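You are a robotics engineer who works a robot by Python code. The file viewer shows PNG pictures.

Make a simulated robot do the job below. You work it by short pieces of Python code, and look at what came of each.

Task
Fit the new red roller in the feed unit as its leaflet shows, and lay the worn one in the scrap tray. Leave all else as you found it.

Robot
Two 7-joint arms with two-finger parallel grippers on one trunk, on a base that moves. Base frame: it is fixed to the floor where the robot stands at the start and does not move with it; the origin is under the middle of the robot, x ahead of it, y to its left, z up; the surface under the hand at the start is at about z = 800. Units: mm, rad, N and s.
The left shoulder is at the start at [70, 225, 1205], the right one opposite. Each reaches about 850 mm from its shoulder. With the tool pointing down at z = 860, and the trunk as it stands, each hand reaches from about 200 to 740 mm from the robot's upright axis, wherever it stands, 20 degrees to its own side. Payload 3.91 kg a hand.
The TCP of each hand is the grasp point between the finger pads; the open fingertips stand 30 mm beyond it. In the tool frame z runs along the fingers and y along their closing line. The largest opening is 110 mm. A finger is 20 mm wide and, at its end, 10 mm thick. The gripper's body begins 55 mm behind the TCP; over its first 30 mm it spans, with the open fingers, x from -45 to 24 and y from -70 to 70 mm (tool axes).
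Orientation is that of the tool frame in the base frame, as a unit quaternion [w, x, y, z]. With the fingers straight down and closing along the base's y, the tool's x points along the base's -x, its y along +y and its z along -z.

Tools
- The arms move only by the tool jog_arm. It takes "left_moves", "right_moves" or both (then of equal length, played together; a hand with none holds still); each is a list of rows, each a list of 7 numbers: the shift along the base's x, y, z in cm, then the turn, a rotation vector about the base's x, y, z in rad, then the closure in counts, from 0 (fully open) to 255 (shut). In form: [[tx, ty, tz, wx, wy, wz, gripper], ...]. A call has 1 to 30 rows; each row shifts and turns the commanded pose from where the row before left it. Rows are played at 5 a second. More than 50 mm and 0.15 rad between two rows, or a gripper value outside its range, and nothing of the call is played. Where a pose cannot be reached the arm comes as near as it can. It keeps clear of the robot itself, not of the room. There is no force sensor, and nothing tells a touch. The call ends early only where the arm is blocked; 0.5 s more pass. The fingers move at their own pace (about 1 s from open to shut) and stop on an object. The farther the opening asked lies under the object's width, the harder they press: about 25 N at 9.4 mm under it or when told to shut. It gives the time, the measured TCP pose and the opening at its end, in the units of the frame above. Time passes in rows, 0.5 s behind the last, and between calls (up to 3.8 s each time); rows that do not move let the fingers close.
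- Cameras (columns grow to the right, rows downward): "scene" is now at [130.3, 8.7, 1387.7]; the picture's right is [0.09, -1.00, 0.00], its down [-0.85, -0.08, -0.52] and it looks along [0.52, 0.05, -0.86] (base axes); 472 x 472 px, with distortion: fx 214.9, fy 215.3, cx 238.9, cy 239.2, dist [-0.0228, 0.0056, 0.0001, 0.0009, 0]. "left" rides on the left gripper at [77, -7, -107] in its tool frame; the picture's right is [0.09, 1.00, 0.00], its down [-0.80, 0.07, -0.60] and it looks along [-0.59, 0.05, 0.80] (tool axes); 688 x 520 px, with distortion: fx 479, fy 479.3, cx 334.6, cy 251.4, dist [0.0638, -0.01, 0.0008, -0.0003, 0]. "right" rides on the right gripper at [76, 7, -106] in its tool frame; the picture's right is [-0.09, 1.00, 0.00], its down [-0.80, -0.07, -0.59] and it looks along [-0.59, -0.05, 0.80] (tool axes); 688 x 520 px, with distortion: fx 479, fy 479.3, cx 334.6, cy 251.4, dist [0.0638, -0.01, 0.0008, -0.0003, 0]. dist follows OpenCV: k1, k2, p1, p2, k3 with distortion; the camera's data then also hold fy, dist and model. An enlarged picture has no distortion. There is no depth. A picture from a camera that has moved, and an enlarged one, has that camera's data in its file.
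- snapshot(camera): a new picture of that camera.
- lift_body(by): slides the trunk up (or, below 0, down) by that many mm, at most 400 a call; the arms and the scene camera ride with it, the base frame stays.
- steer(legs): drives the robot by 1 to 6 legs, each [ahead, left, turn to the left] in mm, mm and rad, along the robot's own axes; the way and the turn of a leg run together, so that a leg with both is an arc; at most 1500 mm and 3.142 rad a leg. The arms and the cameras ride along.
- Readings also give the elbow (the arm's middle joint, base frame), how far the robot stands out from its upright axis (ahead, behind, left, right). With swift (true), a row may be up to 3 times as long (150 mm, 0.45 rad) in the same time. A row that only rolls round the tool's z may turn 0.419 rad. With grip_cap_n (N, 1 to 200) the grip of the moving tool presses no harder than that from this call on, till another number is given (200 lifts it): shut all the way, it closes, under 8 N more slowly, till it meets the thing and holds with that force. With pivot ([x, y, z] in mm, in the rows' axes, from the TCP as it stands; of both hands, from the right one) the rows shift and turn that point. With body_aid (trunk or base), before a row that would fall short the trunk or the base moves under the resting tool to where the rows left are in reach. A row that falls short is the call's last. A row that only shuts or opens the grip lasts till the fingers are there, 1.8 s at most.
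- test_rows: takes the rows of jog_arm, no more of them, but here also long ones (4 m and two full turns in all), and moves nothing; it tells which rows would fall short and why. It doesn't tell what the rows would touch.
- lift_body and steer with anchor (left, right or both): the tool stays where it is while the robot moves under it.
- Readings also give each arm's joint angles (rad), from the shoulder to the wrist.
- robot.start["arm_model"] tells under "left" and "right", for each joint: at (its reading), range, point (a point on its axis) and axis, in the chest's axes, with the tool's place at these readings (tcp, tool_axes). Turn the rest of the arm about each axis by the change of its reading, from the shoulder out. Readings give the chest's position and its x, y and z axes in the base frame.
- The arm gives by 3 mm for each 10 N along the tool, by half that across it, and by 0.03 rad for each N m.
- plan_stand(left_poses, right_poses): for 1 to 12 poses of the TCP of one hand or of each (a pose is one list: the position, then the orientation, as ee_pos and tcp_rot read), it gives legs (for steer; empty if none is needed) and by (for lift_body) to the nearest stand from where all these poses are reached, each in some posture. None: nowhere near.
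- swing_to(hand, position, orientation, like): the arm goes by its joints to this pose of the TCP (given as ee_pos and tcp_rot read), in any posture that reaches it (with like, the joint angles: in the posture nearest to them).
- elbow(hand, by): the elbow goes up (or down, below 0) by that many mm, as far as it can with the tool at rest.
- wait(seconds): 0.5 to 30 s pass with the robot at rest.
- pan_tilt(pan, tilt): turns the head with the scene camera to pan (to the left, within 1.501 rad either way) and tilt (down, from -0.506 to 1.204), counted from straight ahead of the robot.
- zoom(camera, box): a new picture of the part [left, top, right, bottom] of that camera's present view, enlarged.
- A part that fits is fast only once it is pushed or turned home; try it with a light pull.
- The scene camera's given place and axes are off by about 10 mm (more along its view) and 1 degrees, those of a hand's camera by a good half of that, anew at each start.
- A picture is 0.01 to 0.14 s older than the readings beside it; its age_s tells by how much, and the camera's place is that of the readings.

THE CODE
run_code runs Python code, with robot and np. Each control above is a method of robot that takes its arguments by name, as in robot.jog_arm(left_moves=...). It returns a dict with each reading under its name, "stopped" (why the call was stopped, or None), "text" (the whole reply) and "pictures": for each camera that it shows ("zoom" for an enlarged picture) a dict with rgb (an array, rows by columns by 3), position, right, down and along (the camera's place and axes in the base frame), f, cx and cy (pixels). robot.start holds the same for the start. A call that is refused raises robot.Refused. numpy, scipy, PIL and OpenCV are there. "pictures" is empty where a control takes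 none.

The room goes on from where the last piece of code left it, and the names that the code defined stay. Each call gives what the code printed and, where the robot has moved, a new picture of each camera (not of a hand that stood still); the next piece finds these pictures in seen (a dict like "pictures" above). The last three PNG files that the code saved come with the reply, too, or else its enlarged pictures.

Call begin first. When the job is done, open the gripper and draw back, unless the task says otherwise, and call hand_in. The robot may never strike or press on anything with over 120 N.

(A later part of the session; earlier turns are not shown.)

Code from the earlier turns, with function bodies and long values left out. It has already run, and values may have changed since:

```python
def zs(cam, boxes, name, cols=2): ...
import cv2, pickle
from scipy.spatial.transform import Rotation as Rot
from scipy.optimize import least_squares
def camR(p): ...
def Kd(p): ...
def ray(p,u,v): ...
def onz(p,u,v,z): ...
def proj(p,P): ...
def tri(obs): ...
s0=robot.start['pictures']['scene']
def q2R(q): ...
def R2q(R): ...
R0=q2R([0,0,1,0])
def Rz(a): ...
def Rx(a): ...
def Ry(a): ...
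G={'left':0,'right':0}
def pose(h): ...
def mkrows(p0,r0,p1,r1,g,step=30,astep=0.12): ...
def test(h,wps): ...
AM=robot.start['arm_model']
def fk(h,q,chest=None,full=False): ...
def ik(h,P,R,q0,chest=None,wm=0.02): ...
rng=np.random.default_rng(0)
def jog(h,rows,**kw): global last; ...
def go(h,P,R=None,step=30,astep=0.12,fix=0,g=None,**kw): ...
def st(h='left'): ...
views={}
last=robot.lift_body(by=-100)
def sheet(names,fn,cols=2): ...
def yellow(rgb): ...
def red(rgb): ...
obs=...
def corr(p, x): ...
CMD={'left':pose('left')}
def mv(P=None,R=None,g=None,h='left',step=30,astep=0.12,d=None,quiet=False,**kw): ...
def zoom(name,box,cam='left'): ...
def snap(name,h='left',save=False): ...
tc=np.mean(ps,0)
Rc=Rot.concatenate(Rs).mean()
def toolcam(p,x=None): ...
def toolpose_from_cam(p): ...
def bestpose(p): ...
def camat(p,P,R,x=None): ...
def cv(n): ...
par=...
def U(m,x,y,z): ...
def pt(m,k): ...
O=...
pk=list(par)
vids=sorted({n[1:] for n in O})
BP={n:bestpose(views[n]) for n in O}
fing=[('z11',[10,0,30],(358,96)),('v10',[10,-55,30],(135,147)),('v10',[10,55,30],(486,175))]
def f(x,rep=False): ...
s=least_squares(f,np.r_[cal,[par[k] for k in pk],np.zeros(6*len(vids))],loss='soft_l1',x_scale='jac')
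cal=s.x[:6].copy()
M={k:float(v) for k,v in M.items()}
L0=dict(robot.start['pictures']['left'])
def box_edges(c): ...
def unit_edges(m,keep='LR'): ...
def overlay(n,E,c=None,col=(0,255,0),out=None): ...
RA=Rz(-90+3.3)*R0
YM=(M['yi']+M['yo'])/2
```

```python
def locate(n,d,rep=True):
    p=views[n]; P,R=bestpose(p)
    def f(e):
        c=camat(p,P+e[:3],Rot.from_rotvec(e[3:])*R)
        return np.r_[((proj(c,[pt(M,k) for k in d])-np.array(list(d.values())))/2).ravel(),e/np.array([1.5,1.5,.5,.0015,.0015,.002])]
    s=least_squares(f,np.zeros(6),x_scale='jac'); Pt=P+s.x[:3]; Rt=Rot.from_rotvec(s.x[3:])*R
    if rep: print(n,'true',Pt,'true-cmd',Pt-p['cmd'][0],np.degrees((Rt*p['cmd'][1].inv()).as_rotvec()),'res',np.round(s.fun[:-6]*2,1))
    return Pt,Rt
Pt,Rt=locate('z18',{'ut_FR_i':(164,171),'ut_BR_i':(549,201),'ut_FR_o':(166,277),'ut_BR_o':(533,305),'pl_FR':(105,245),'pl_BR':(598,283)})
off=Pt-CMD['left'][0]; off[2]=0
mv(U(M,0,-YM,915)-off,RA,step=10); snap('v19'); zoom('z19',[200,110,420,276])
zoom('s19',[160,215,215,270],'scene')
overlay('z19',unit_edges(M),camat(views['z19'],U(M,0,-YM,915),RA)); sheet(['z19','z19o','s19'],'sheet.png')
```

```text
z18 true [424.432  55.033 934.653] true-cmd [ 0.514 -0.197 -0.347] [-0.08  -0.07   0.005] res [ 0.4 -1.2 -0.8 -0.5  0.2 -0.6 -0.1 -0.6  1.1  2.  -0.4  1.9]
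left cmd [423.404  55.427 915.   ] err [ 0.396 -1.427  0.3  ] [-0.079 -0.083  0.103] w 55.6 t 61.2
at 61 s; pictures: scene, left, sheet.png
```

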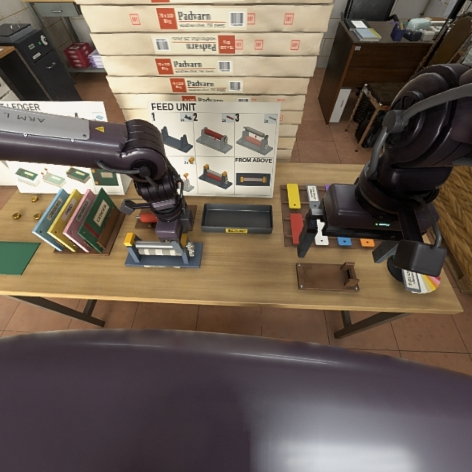

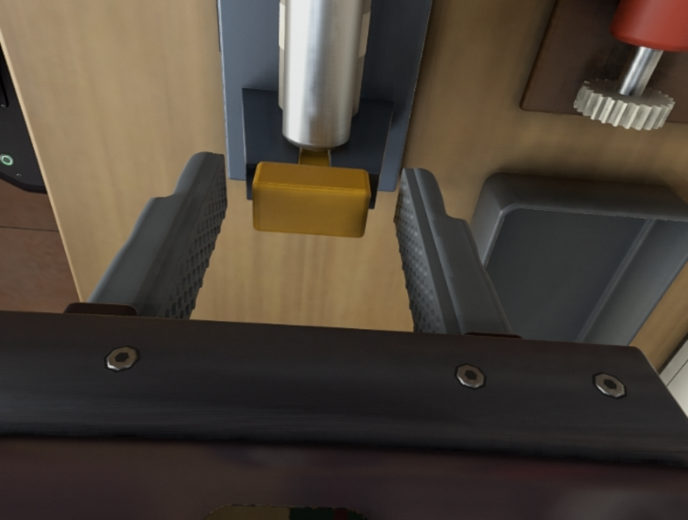

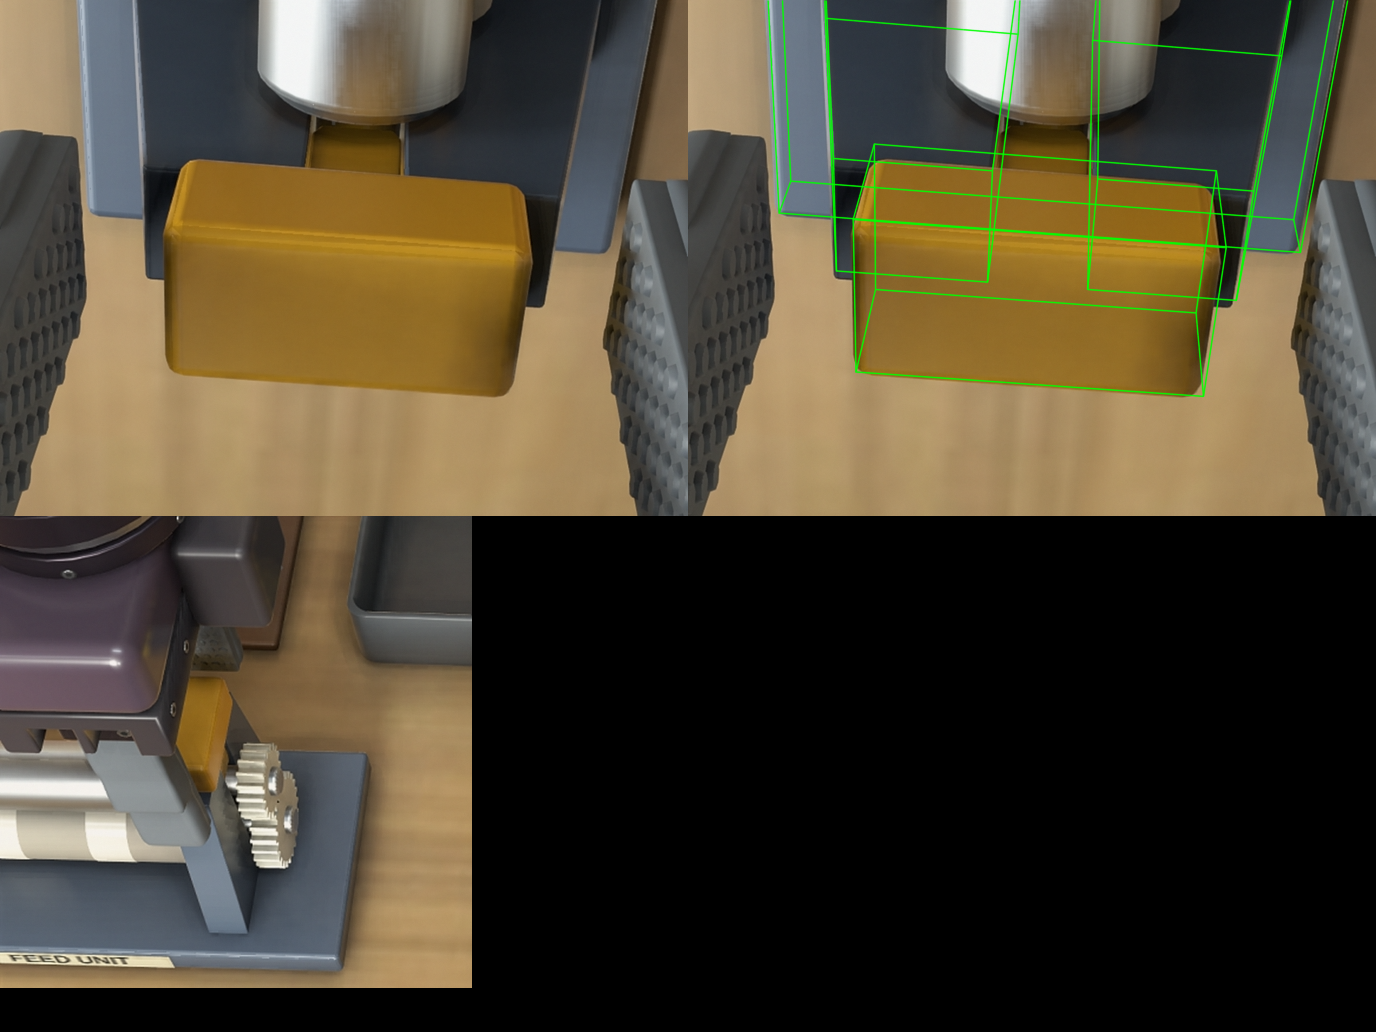

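```python
locate('z19',{'ut_FR_i':(145,166),'ut_BR_i':(562,197),'ut_FR_o':(146,277),'ut_BR_o':(545,307),'pl_FR':(88,214),'pl_BR':(610,254)})
KRgrasp=CMD['left'][0].copy()
mv(g=255); snap('v20'); zoom('z20',[200,110,420,276]); zoom('s20',[120,215,215,280],'scene')
mv(d=[0,0,6],step=2); snap('v21'); zoom('z21',[200,110,420,276]); zoom('s21',[120,215,215,280],'scene')
sheet(['z20','z21','s20','s21'],'sheet.png')
```

```text
z19 true [424.036  56.055 914.966] true-cmd [ 0.632  0.628 -0.034] [-0.073 -0.03   0.041] res [-1.7 -1.3  0.7  0.3  0.3 -0.5  0.2 -1.1  1.3  2.1 -0.2  1.5]
left cmd [423.404  55.427 915.   ] err [ 0.696 -0.327  0.3  ] [-0.083  0.079  0.024] w 35.1 t 63.0
left cmd [423.404  55.427 921.   ] err [ 1.096 -1.127  0.   ] [-0.083  0.079  0.103] w 35.1 t 64.1
at 64 s; pictures: scene, left, sheet.png
```

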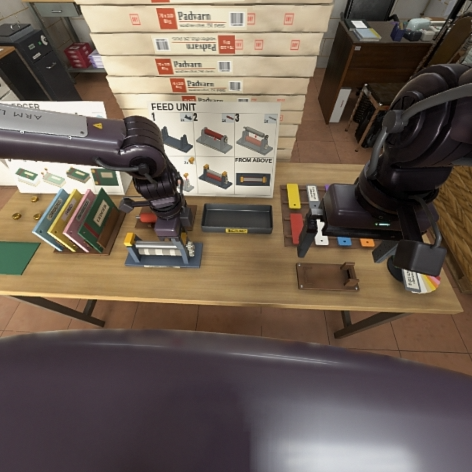

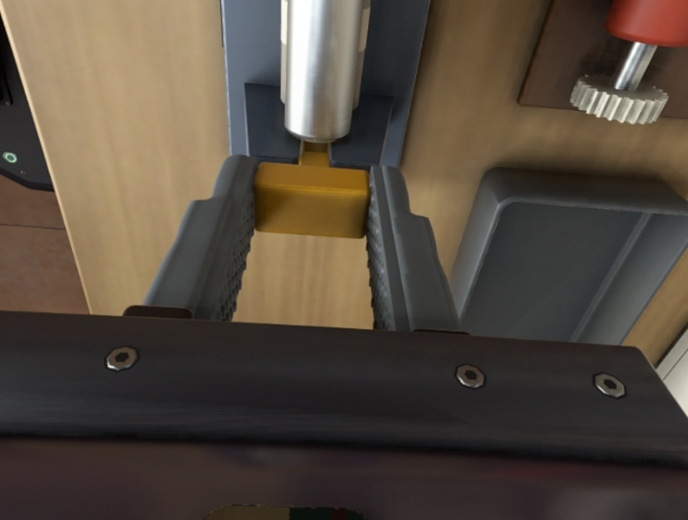

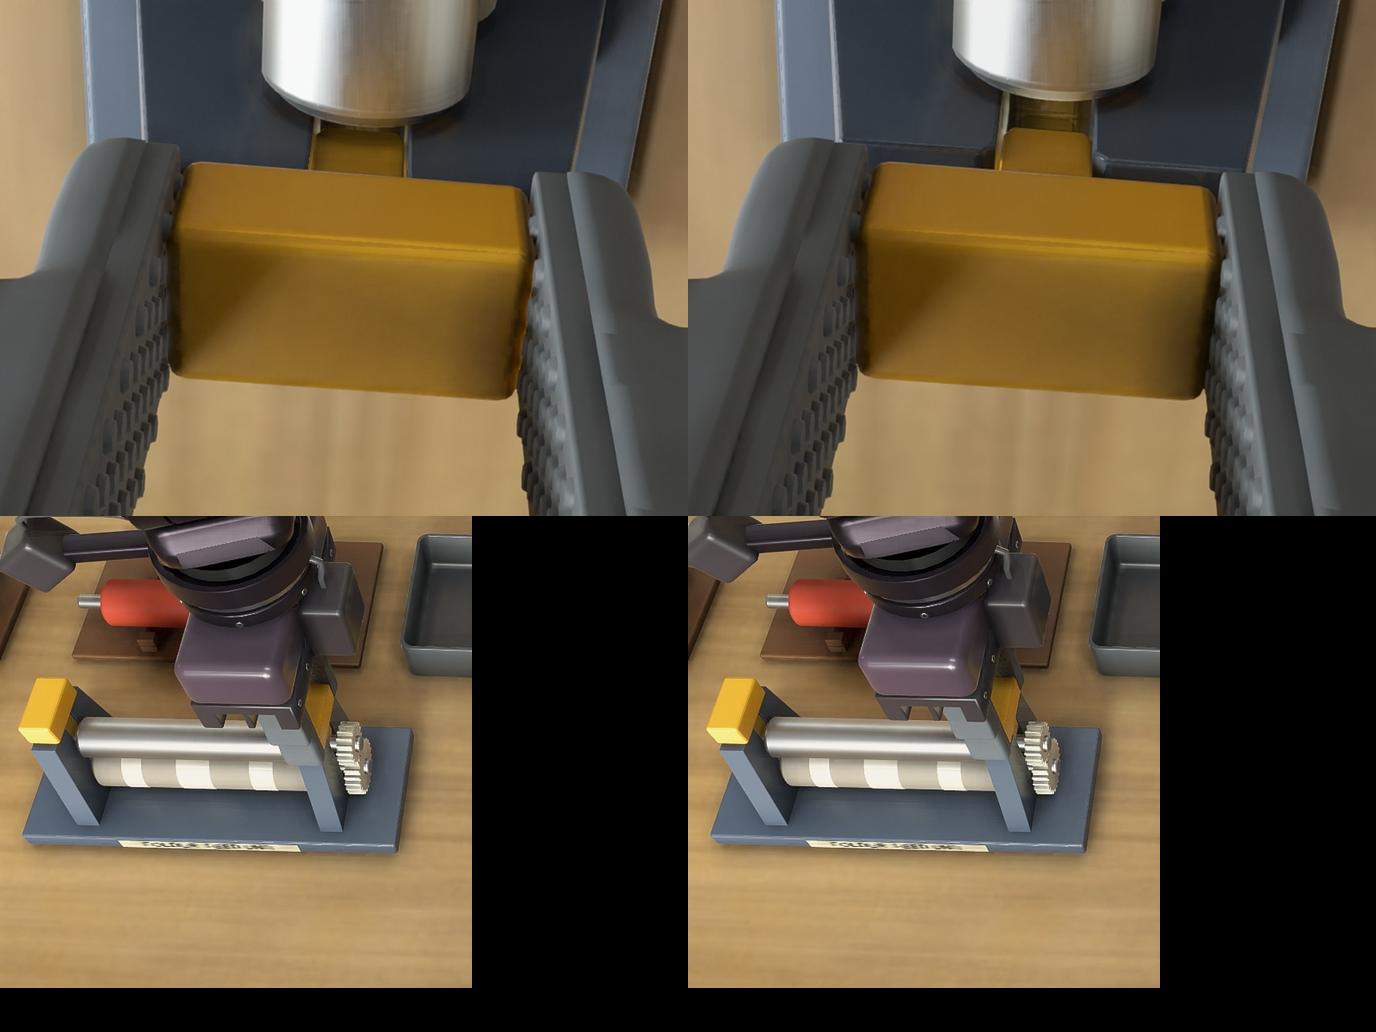

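```python
mv(d=[0,0,6],step=3); zoom('z22',[200,110,420,276])
mv(d=[0,0,8],step=4); zoom('z23',[200,110,420,276])
mv(d=[0,0,25],step=10); zoom('z24',[200,110,420,276]); zoom('s24',[150,205,215,270],'scene')
sheet(['z22','z23','z24','s24'],'sheet.png')
```

```text
left cmd [423.404  55.427 927.   ] err [ 1.596 -1.427  1.   ] [-0.009  0.324  0.024] w 35.1 t 64.7
left cmd [423.404  55.427 935.   ] err [ 1.196 -2.227  2.8  ] [-0.083  0.079  0.024] w 34.6 t 65.5
left cmd [423.404  55.427 960.   ] err [ 1.696 -0.427  0.7  ] [-0.088  0.241  0.024] w 34.6 t 66.5
at 67 s; pictures: scene, left, sheet.png
```

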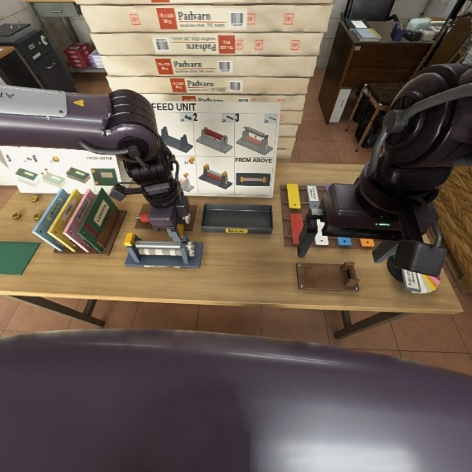

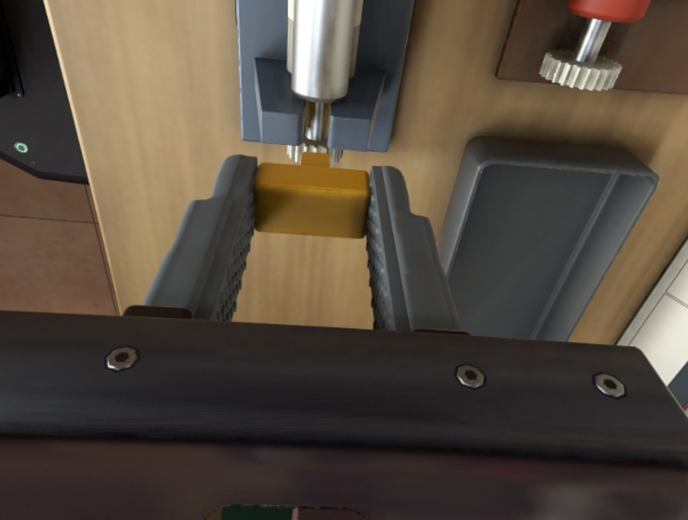

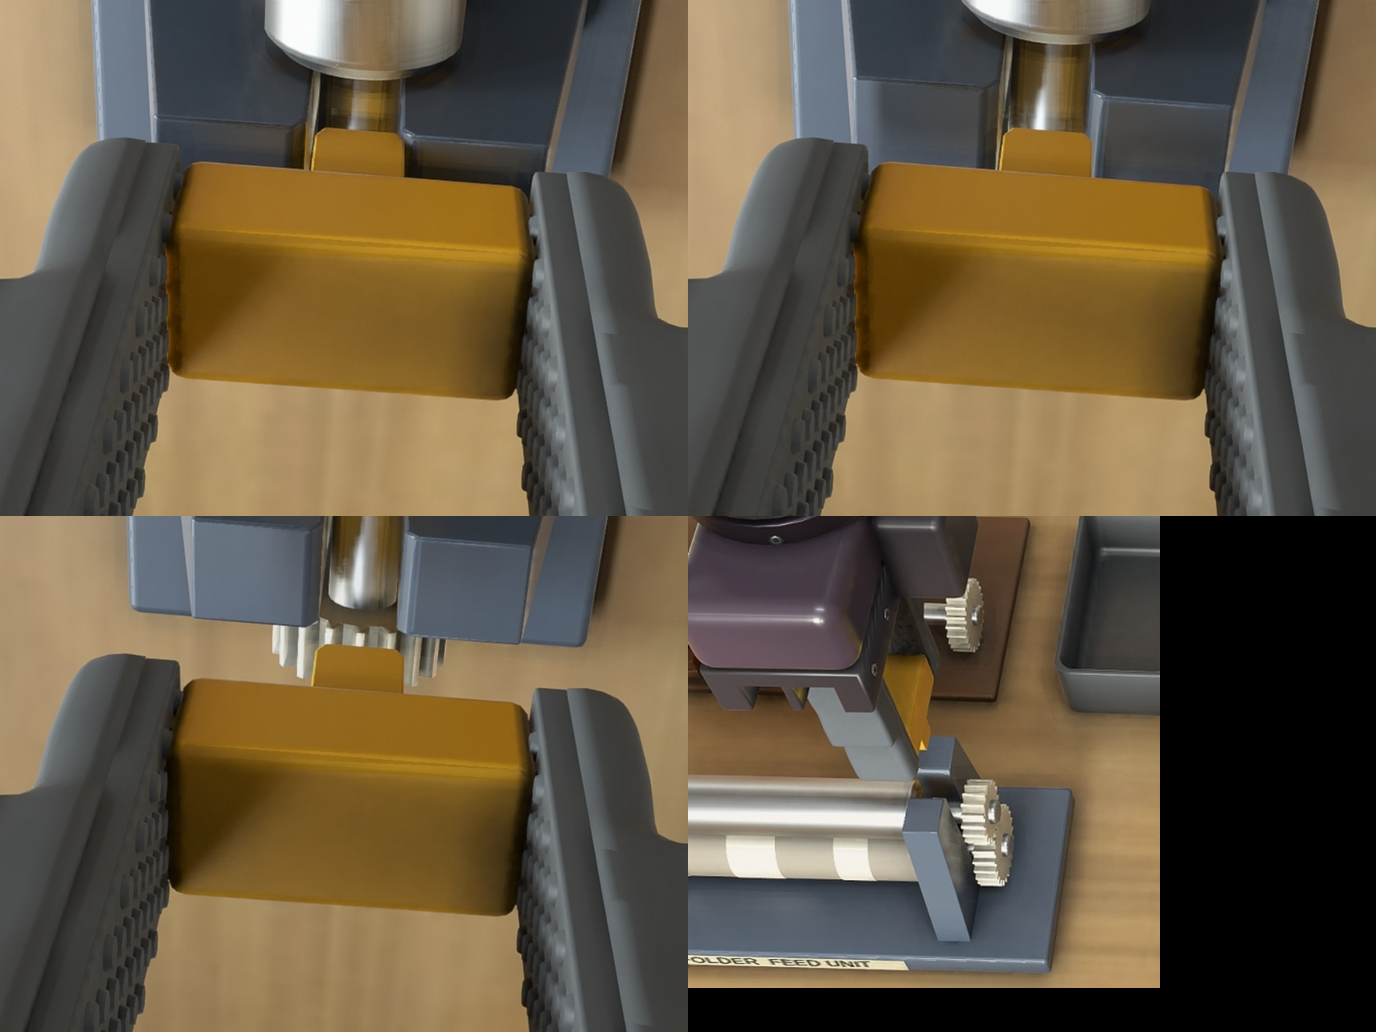

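```python
RO=Rx(35)*Rz(90)*R0
print(RO.as_matrix())
rg=np.array(AM['right']['range'])
for P in ([420,-200,880],[420,-260,1080]):
    sols=[]
    for k in range(14):
        q,e,m=ik('right',np.array(P),RO,rng.uniform(rg[:,0],rg[:,1]))
        if e<0.01 and not any(np.abs(q-s).max()<0.2 for s in sols): sols.append(q); print(P,q,round(m,2),fk('right',q,full=True)[2][3])
print(last['right_joint angles'],last['right_ee_pos'])
```

```text
[[-0.    -1.     0.   ]
 [-0.819  0.     0.574]
 [-0.574  0.    -0.819]]
[420, -200, 880] [ 1.182  0.904 -1.53   1.915 -0.9    0.051  0.912] 0.57 [ 257.278 -580.943 1151.437]
[420, -200, 880] [ 0.001 -0.322 -0.101  1.934  0.73  -2.007 -2.146] 0.0 [  90.965 -260.487  943.459]
[420, -260, 1080] [-0.612  2.186  0.657  2.144 -0.605  0.629  1.329] 0.37 [ 188.721 -595.884 1367.726]
[420, -260, 1080] [ 1.901  1.122 -1.701  2.103 -1.076  0.51   1.17 ] 0.39 [ 211.488 -619.488 1272.422]
[2.962, 0.625, -2.332, 2.468, -0.874, 0.812, -3.005] [302.1, -276.7, 1119.4]
at 67 s; pictures: none, as the robot has not moved
```

```python
P=np.array([400,-330,1100.]); q,e,m=ik('right',P,RO,np.array([1.901,1.122,-1.701,2.103,-1.076,0.51,1.17])); print(q,e,m)
last=robot.swing_to(hand='right',position=list(P),orientation=R2q(RO),like=[float(x) for x in q]); print(last['text'])
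CMD['right']=(P,RO)
print(test('left',[([430,-30,960],RA),([430,-30,850],RA)]))
```

```text
[ 2.022  1.321 -1.735  2.121 -1.234  0.632  0.995] 0.00017594818486278216 0.2325785254394115
t: 72.0
left_ee_pos: [424.9, 54.8, 961.4]
left_tcp_rot: [-0.001, 0.686, 0.727, -0.002]
left_grip_width: 34.6
left_joint angles: [2.037, 0.757, -2.133, 2.039, -1.216, 0.194, 1.279]
left_elbow: [279.0, 286.8, 1318.2]
right_ee_pos: [400.8, -330.3, 1099.5]
right_tcp_rot: [-0.213, 0.675, -0.674, -0.213]
right_grip_width: 110.0
right_joint angles: [1.991, 1.332, -1.684, 2.133, -1.25, 0.634, 0.997]
right_elbow: [155.7, -643.1, 1259.4]
trunk travel left (down, up): [-721.0, 219.0]
robot x, y, heading: [1.2, -132.7, -0.002]
stands out: [483.0, 265.0, 494.0, 582.0]
chest position: [3.5, -132.5, 1226.1]
chest axes: [[1.0, 0.0, -0.0036], [0.0, 1.0, 0.0006], [0.0036, -0.0006, 1.0]]
head pan, tilt: [0.089, 1.023]
every row is in reach
at 72 s; pictures: scene, right
```

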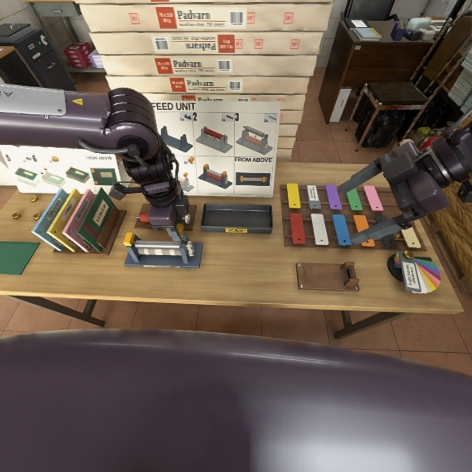

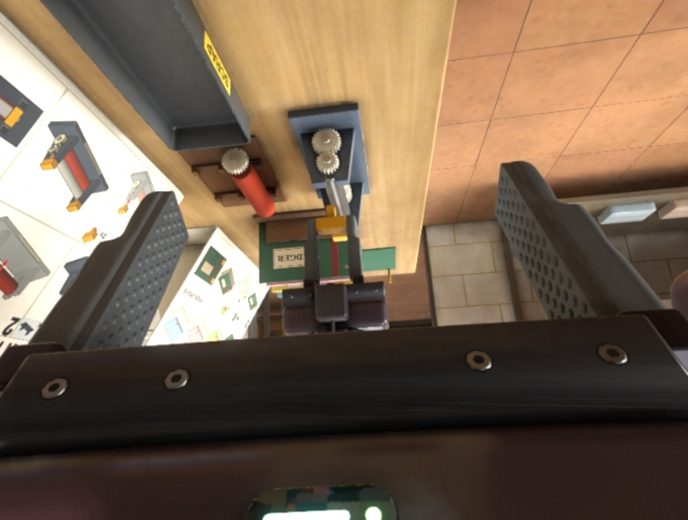

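```python
PKR=np.array([400,-100.]); PKL=np.array([400,-35.])
mv([*PKR,960],RA); mv([*PKR,870],RA)
mv([402,-290,960],RO,h='right'); mv([402,-270,900],RO,h='right')
snap('r1','right'); c=proj(views['r1'],[*PKR,835])[0]; print(c)
zoom('rz1',[int(c[0])-80,int(c[1])-60,int(c[0])+80,int(c[1])+60],'right'); zoom('z25',[200,80,420,246])
sheet(['rz1','z25'],'sheet.png')
```

```text
left cmd [ 400. -100.  960.] err [1.  0.5 0.7] [0.079 0.083 0.024] w 34.6 t 74.3
left cmd [ 400. -100.  870.] err [ 2.4 -1.6  0.7] [0.074 0.245 0.024] w 34.6 t 75.4
right cmd [ 402. -290.  960.] err [ 1.8 -0.3 -0.2] [ 0.051 -0.073  0.232] w 110.0 t 76.8
right cmd [ 402. -270.  900.] err [ 1.2  0.2 -0.1] [0.153 0.029 0.179] w 110.0 t 77.9
[350.19  237.796]
at 78 s; pictures: scene, right, left, sheet.png
```

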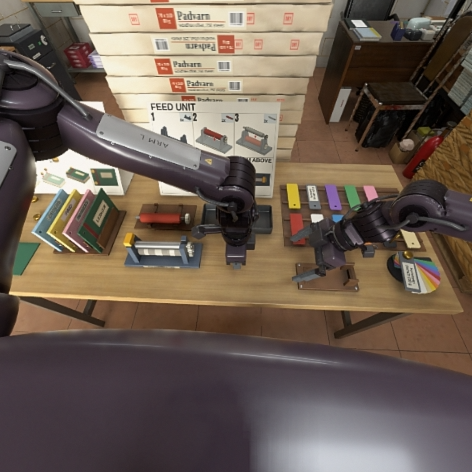

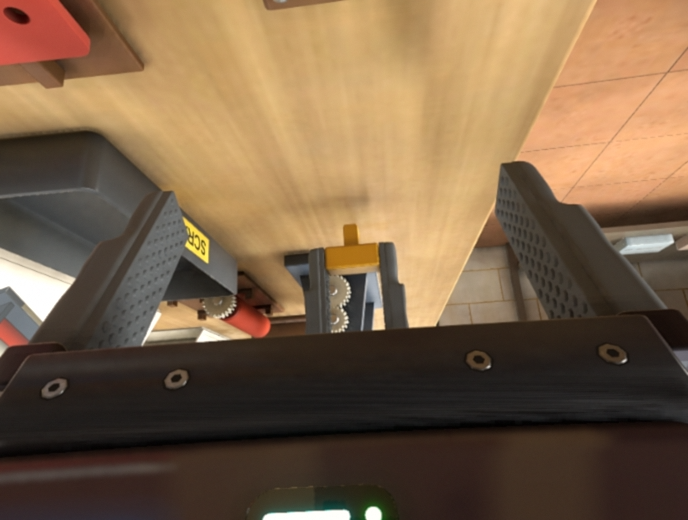

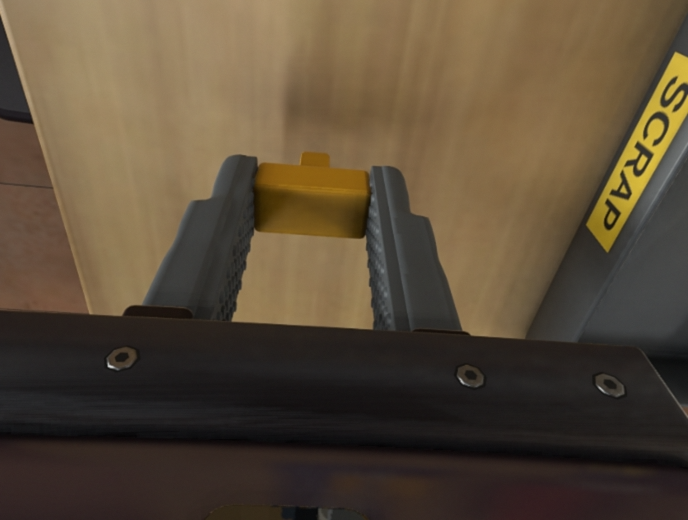

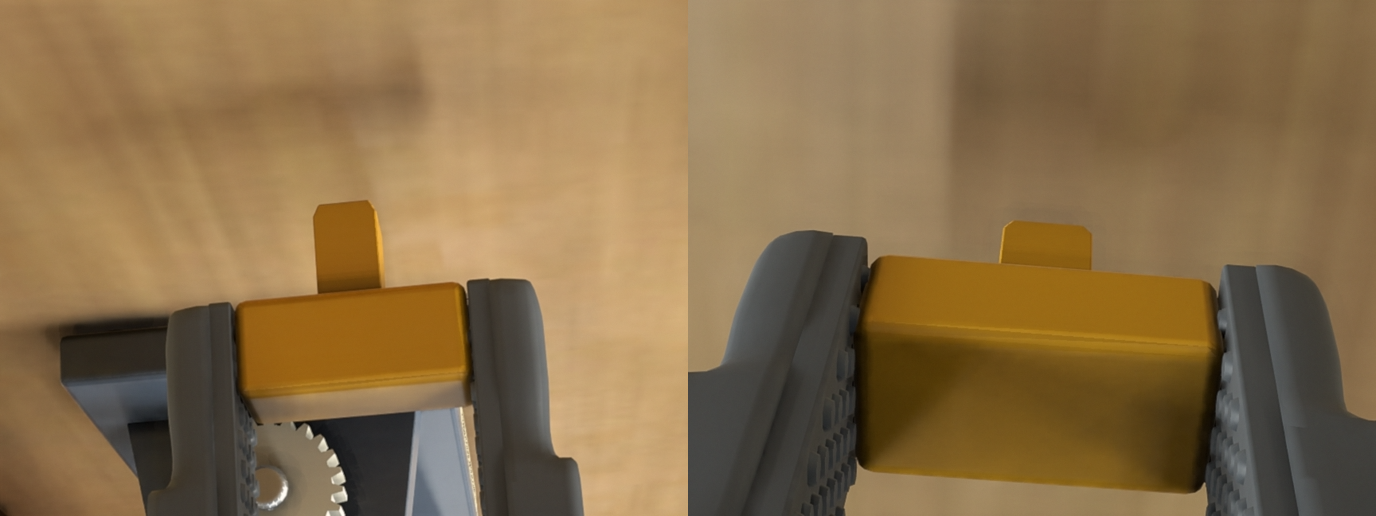

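```python
bx=[295,175,405,258]
mv([*PKR,853],RA,step=8); zoom('a',bx,'right')
mv([*PKR,850.5],RA); zoom('b',bx,'right')
mv([*PKR,849],RA); zoom('c',bx,'right')
mv([*PKR,847.5],RA); zoom('d',bx,'right')
def ybot(n):
    im=views[n]['rgb'].astype(int); m=yellow(views[n]['rgb']); ys,xs=np.nonzero(m); return ys.min(), np.round(ys.mean(),1), np.round(xs.mean(),1)
for n in 'abcd': print(n,ybot(n))
sheet(list('abcd'),'sheet.png')
```

```text
left cmd [ 400. -100.  853.] err [ 0.2 -2.3  0.8] [-0.088  0.241 -0.059] w 34.6 t 79.0
left cmd [ 400.  -100.   850.5] err [ 1.4 -2.6 -0.1] [0.079 0.083 0.024] w 34.6 t 79.6
left cmd [ 400. -100.  849.] err [-0.2 -2.2 -0.4] [0.074 0.245 0.024] w 34.6 t 80.1
left cmd [ 400.  -100.   847.5] err [-0.4 -1.   0. ] [0.074 0.245 0.024] w 34.6 t 80.8
a (np.int64(149), np.float64(327.8), np.float64(352.5))
b (np.int64(127), np.float64(308.9), np.float64(345.9))
c (np.int64(111), np.float64(304.3), np.float64(349.2))
d (np.int64(107), np.float64(296.0), np.float64(360.3))
at 81 s; pictures: scene, left, sheet.png
```

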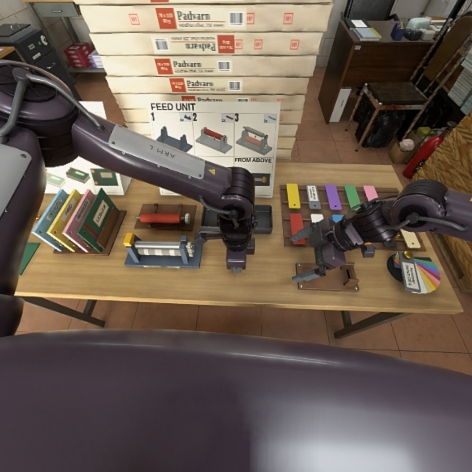

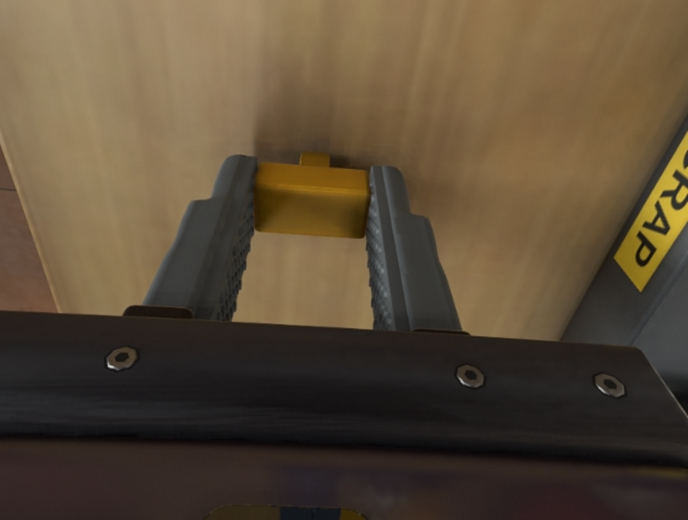

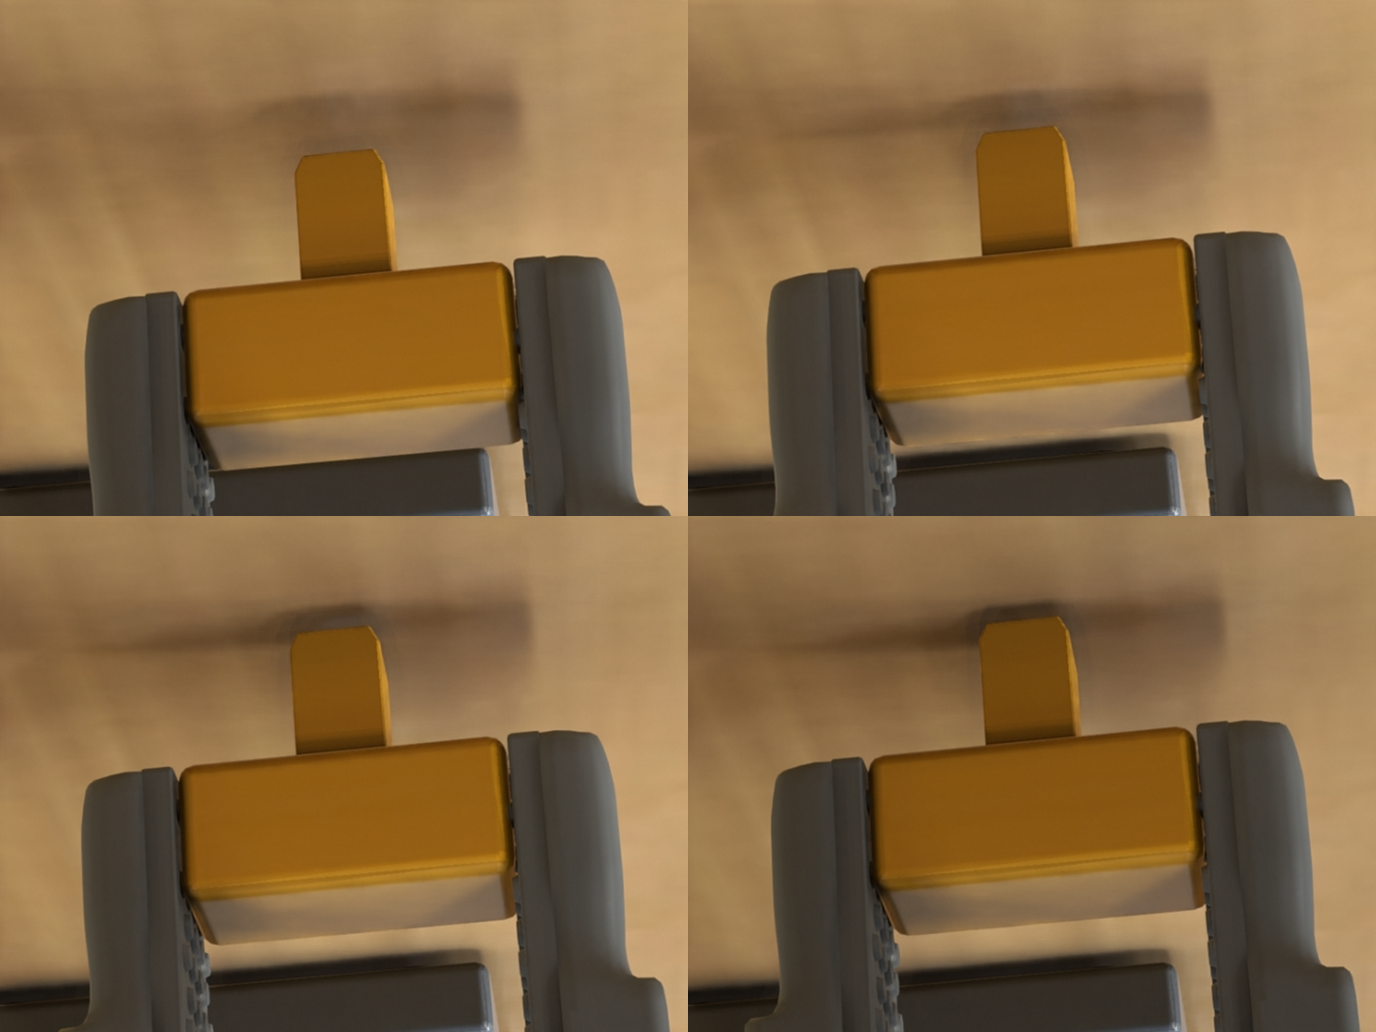

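```python
mv([*PKR,846.8],RA); zoom('e',bx,'right')
def ybot(n,x0=310,x1=370):
    im=views[n]['rgb'].astype(float); s=(im[...,0]-im[...,2])/(im[...,0]+1); col=s[:,x0:x1].mean(1); g=np.diff(col); i=np.argmax(g[60:250])+60; return i
for n in 'abcde': print(n,ybot(n))
sheet(list('de'),'sheet.png')
```

```text
left cmd [ 400.  -100.   846.8] err [ 0.6 -0.7  0.9] [0.074 0.245 0.024] w 34.6 t 81.2
a 152
b 128
c 111
d 102
e 95
at 81 s; pictures: scene, sheet.png
```

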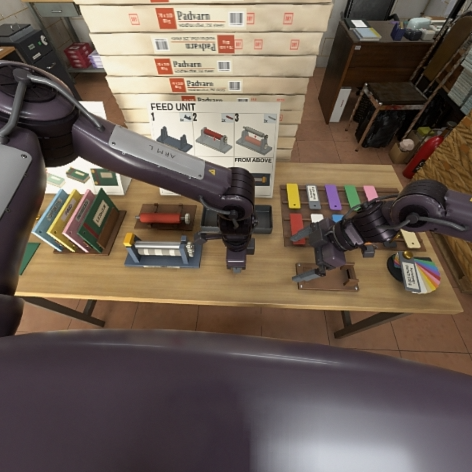

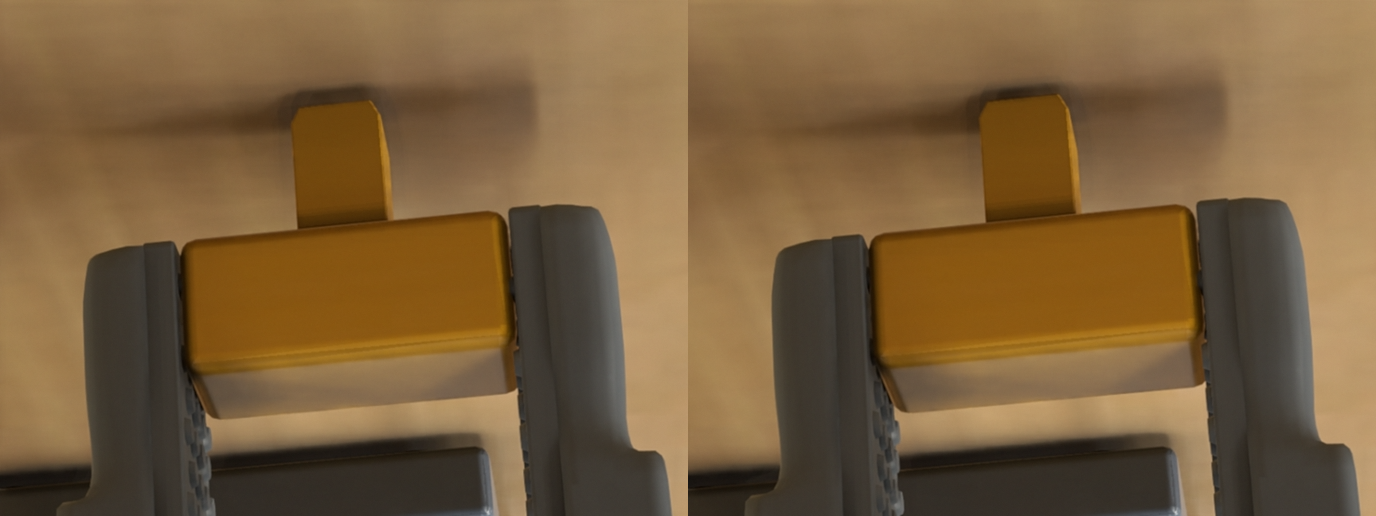

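```python
prev=ybot('e')
for z in (846.1,845.4,844.7,844.0):
    mv([*PKR,z],RA); zoom('f',bx,'right'); y=ybot('f'); print(z,y)
    if prev-y<3: break
    prev=y
zoom('z26',[200,110,420,276])
sheet(['f','z26'],'sheet.png')
```

```text
left cmd [ 400.  -100.   846.1] err [ 0.6 -0.7  1.5] [0.074 0.245 0.024] w 34.6 t 81.5
846.1 95
at 82 s; pictures: scene, sheet.png
```

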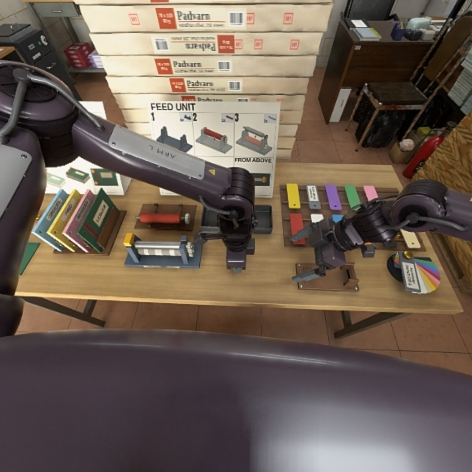

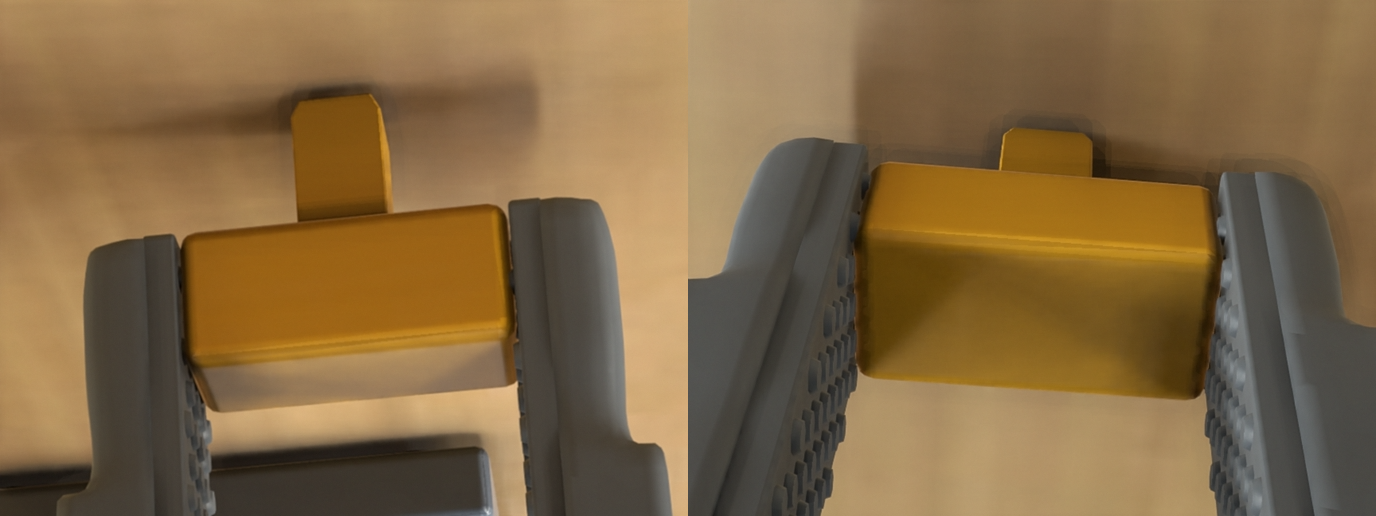

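```python
mv([*PKR,846.6],RA)
jog('left',[[0,0,0,0,0,0,g] for g in (185,175,165,150,135,125)]); G['left']=125
last=robot.wait(seconds=0.8)
zoom('f',bx,'right'); zoom('z27',[200,110,420,276])
sheet(['f','z27'],'sheet.png')
```

```text
left cmd [ 400.  -100.   846.6] err [ 0.6 -0.7  1. ] [0.074 0.245 0.024] w 34.6 t 81.8
at 84 s; pictures: scene, left, sheet.png
```

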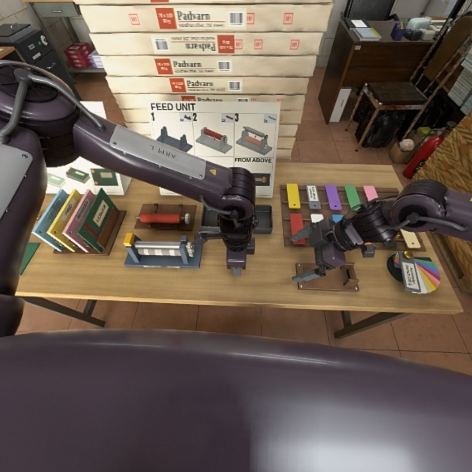

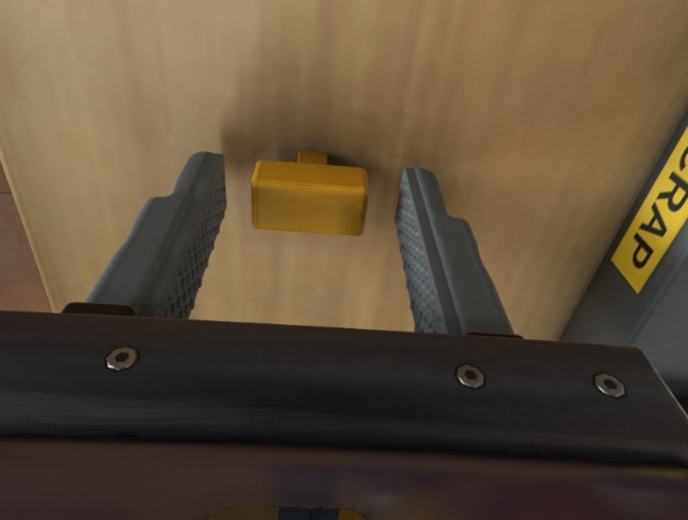

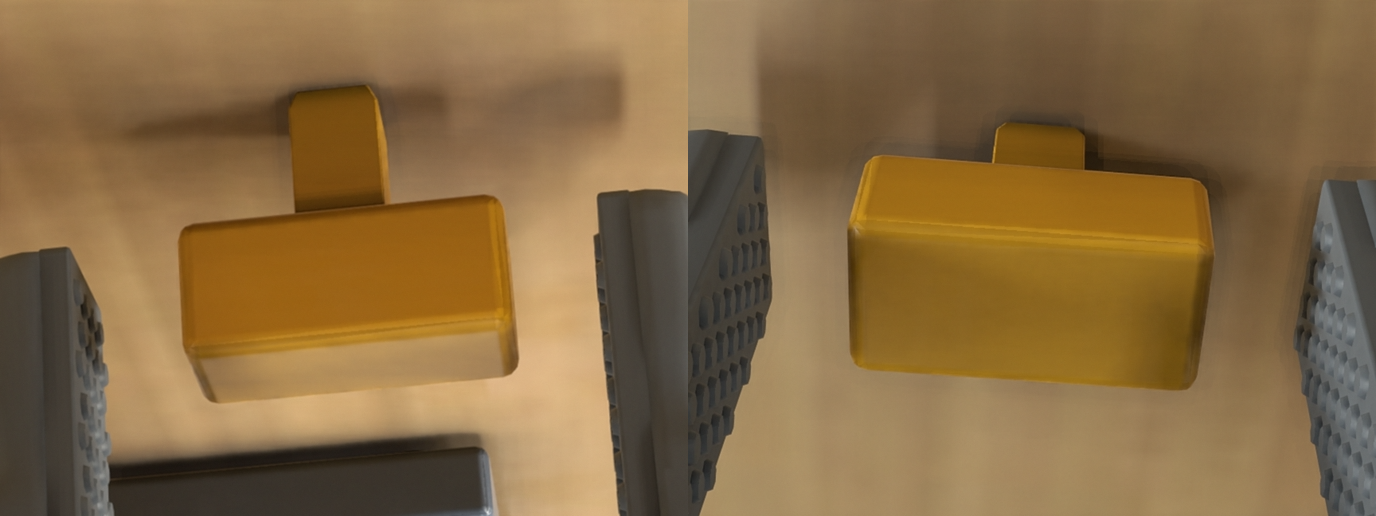

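```python
mv([*PKR,900],RA,step=12); mv([*PKR,960],RA)
mv(U(M,0,YM,960),RA)
mv(U(M,0,YM,935),RA,step=12); snap('v28'); zoom('z28',[200,80,420,246])
overlay('z28',unit_edges(M),camat(views['z28'],*CMD['left'])); sheet(['z28','z28o'],'sheet.png')
```

```text
left cmd [ 400. -100.  900.] err [-0.3 -1.  -0.4] [ 0.407 -0.069 -0.059] w 56.2 t 86.0
left cmd [ 400. -100.  960.] err [ 0.3 -1.8 -0.3] [ 0.329 -0.153  0.024] w 56.2 t 86.9
left cmd [415.321 204.408 960.   ] err [-0.621 -1.108  0.4  ] [0.    0.    0.024] w 56.2 t 90.1
left cmd [415.321 204.408 935.   ] err [-0.121 -1.108 -0.4  ] [-0.083  0.079  0.024] w 56.2 t 91.2
at 91 s; pictures: scene, left, sheet.png
```

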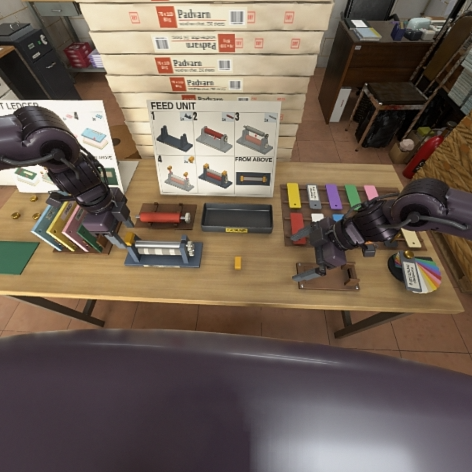

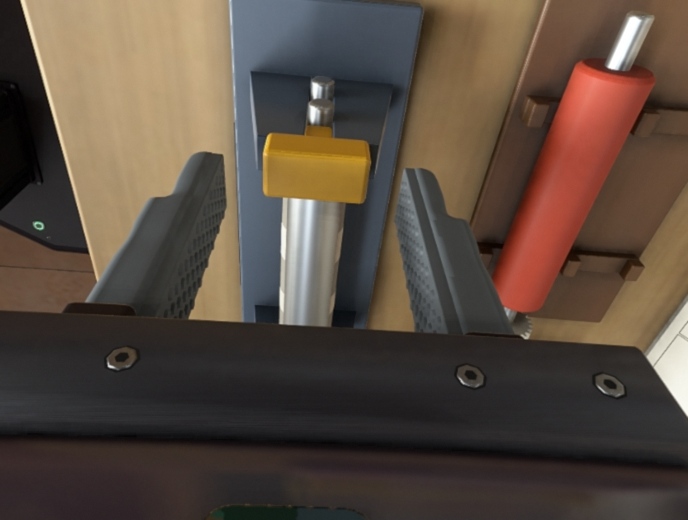

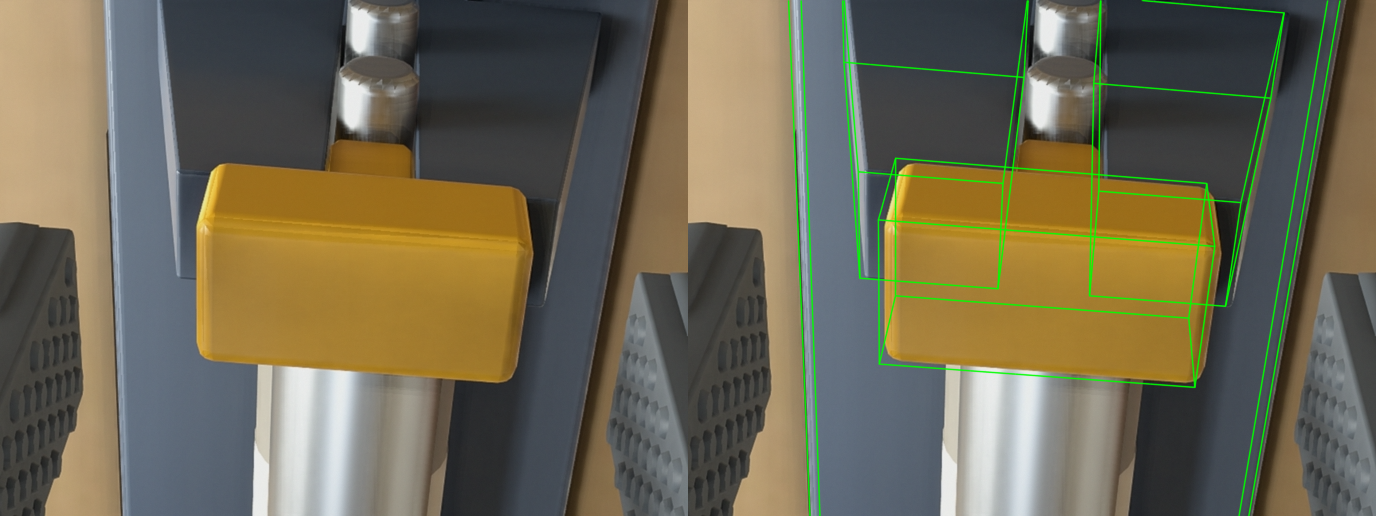

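```python
Pt,Rt=locate('z28',{'ut_FL_o':(177,171),'ut_BL_o':(560,201),'ut_FL_i':(178,276),'ut_BL_i':(545,305),'ub_BL_o':(601,12)})
off=Pt-CMD['left'][0]; off[2]=0
mv(U(M,0,YM,915)-off,RA,step=10); KLgrasp=CMD['left'][0].copy(); zoom('z29',[200,110,420,276])
mv(g=255); zoom('z30',[200,110,420,276])
mv(d=[0,0,6],step=2); zoom('z31',[200,110,420,276])
mv(d=[0,0,14],step=3); zoom('z32',[200,110,420,276])
sheet(['z29','z30','z31','z32'],'sheet.png')
```

```text
z28 true [414.517 204.175 934.986] true-cmd [-0.804 -0.233 -0.014] [-0.009  0.019  0.017] res [ 0.2 -0.7 -0.   0.2  0.4  0.7 -0.9 -0.   0.4 -0.3]
left cmd [416.125 204.641 915.   ] err [ 0.875 -0.641  1.6  ] [-0.083  0.079  0.024] w 56.2 t 92.0
left cmd [416.125 204.641 915.   ] err [-0.525 -1.941  0.8  ] [-0.088  0.241  0.103] w 35.2 t 93.2
left cmd [416.125 204.641 921.   ] err [ 0.475 -0.941  0.6  ] [-0.088  0.241  0.103] w 35.2 t 94.1
left cmd [416.125 204.641 935.   ] err [-0.025 -0.341  0.9  ] [-0.088  0.241  0.103] w 35.2 t 95.3
at 95 s; pictures: scene, left, sheet.png
```

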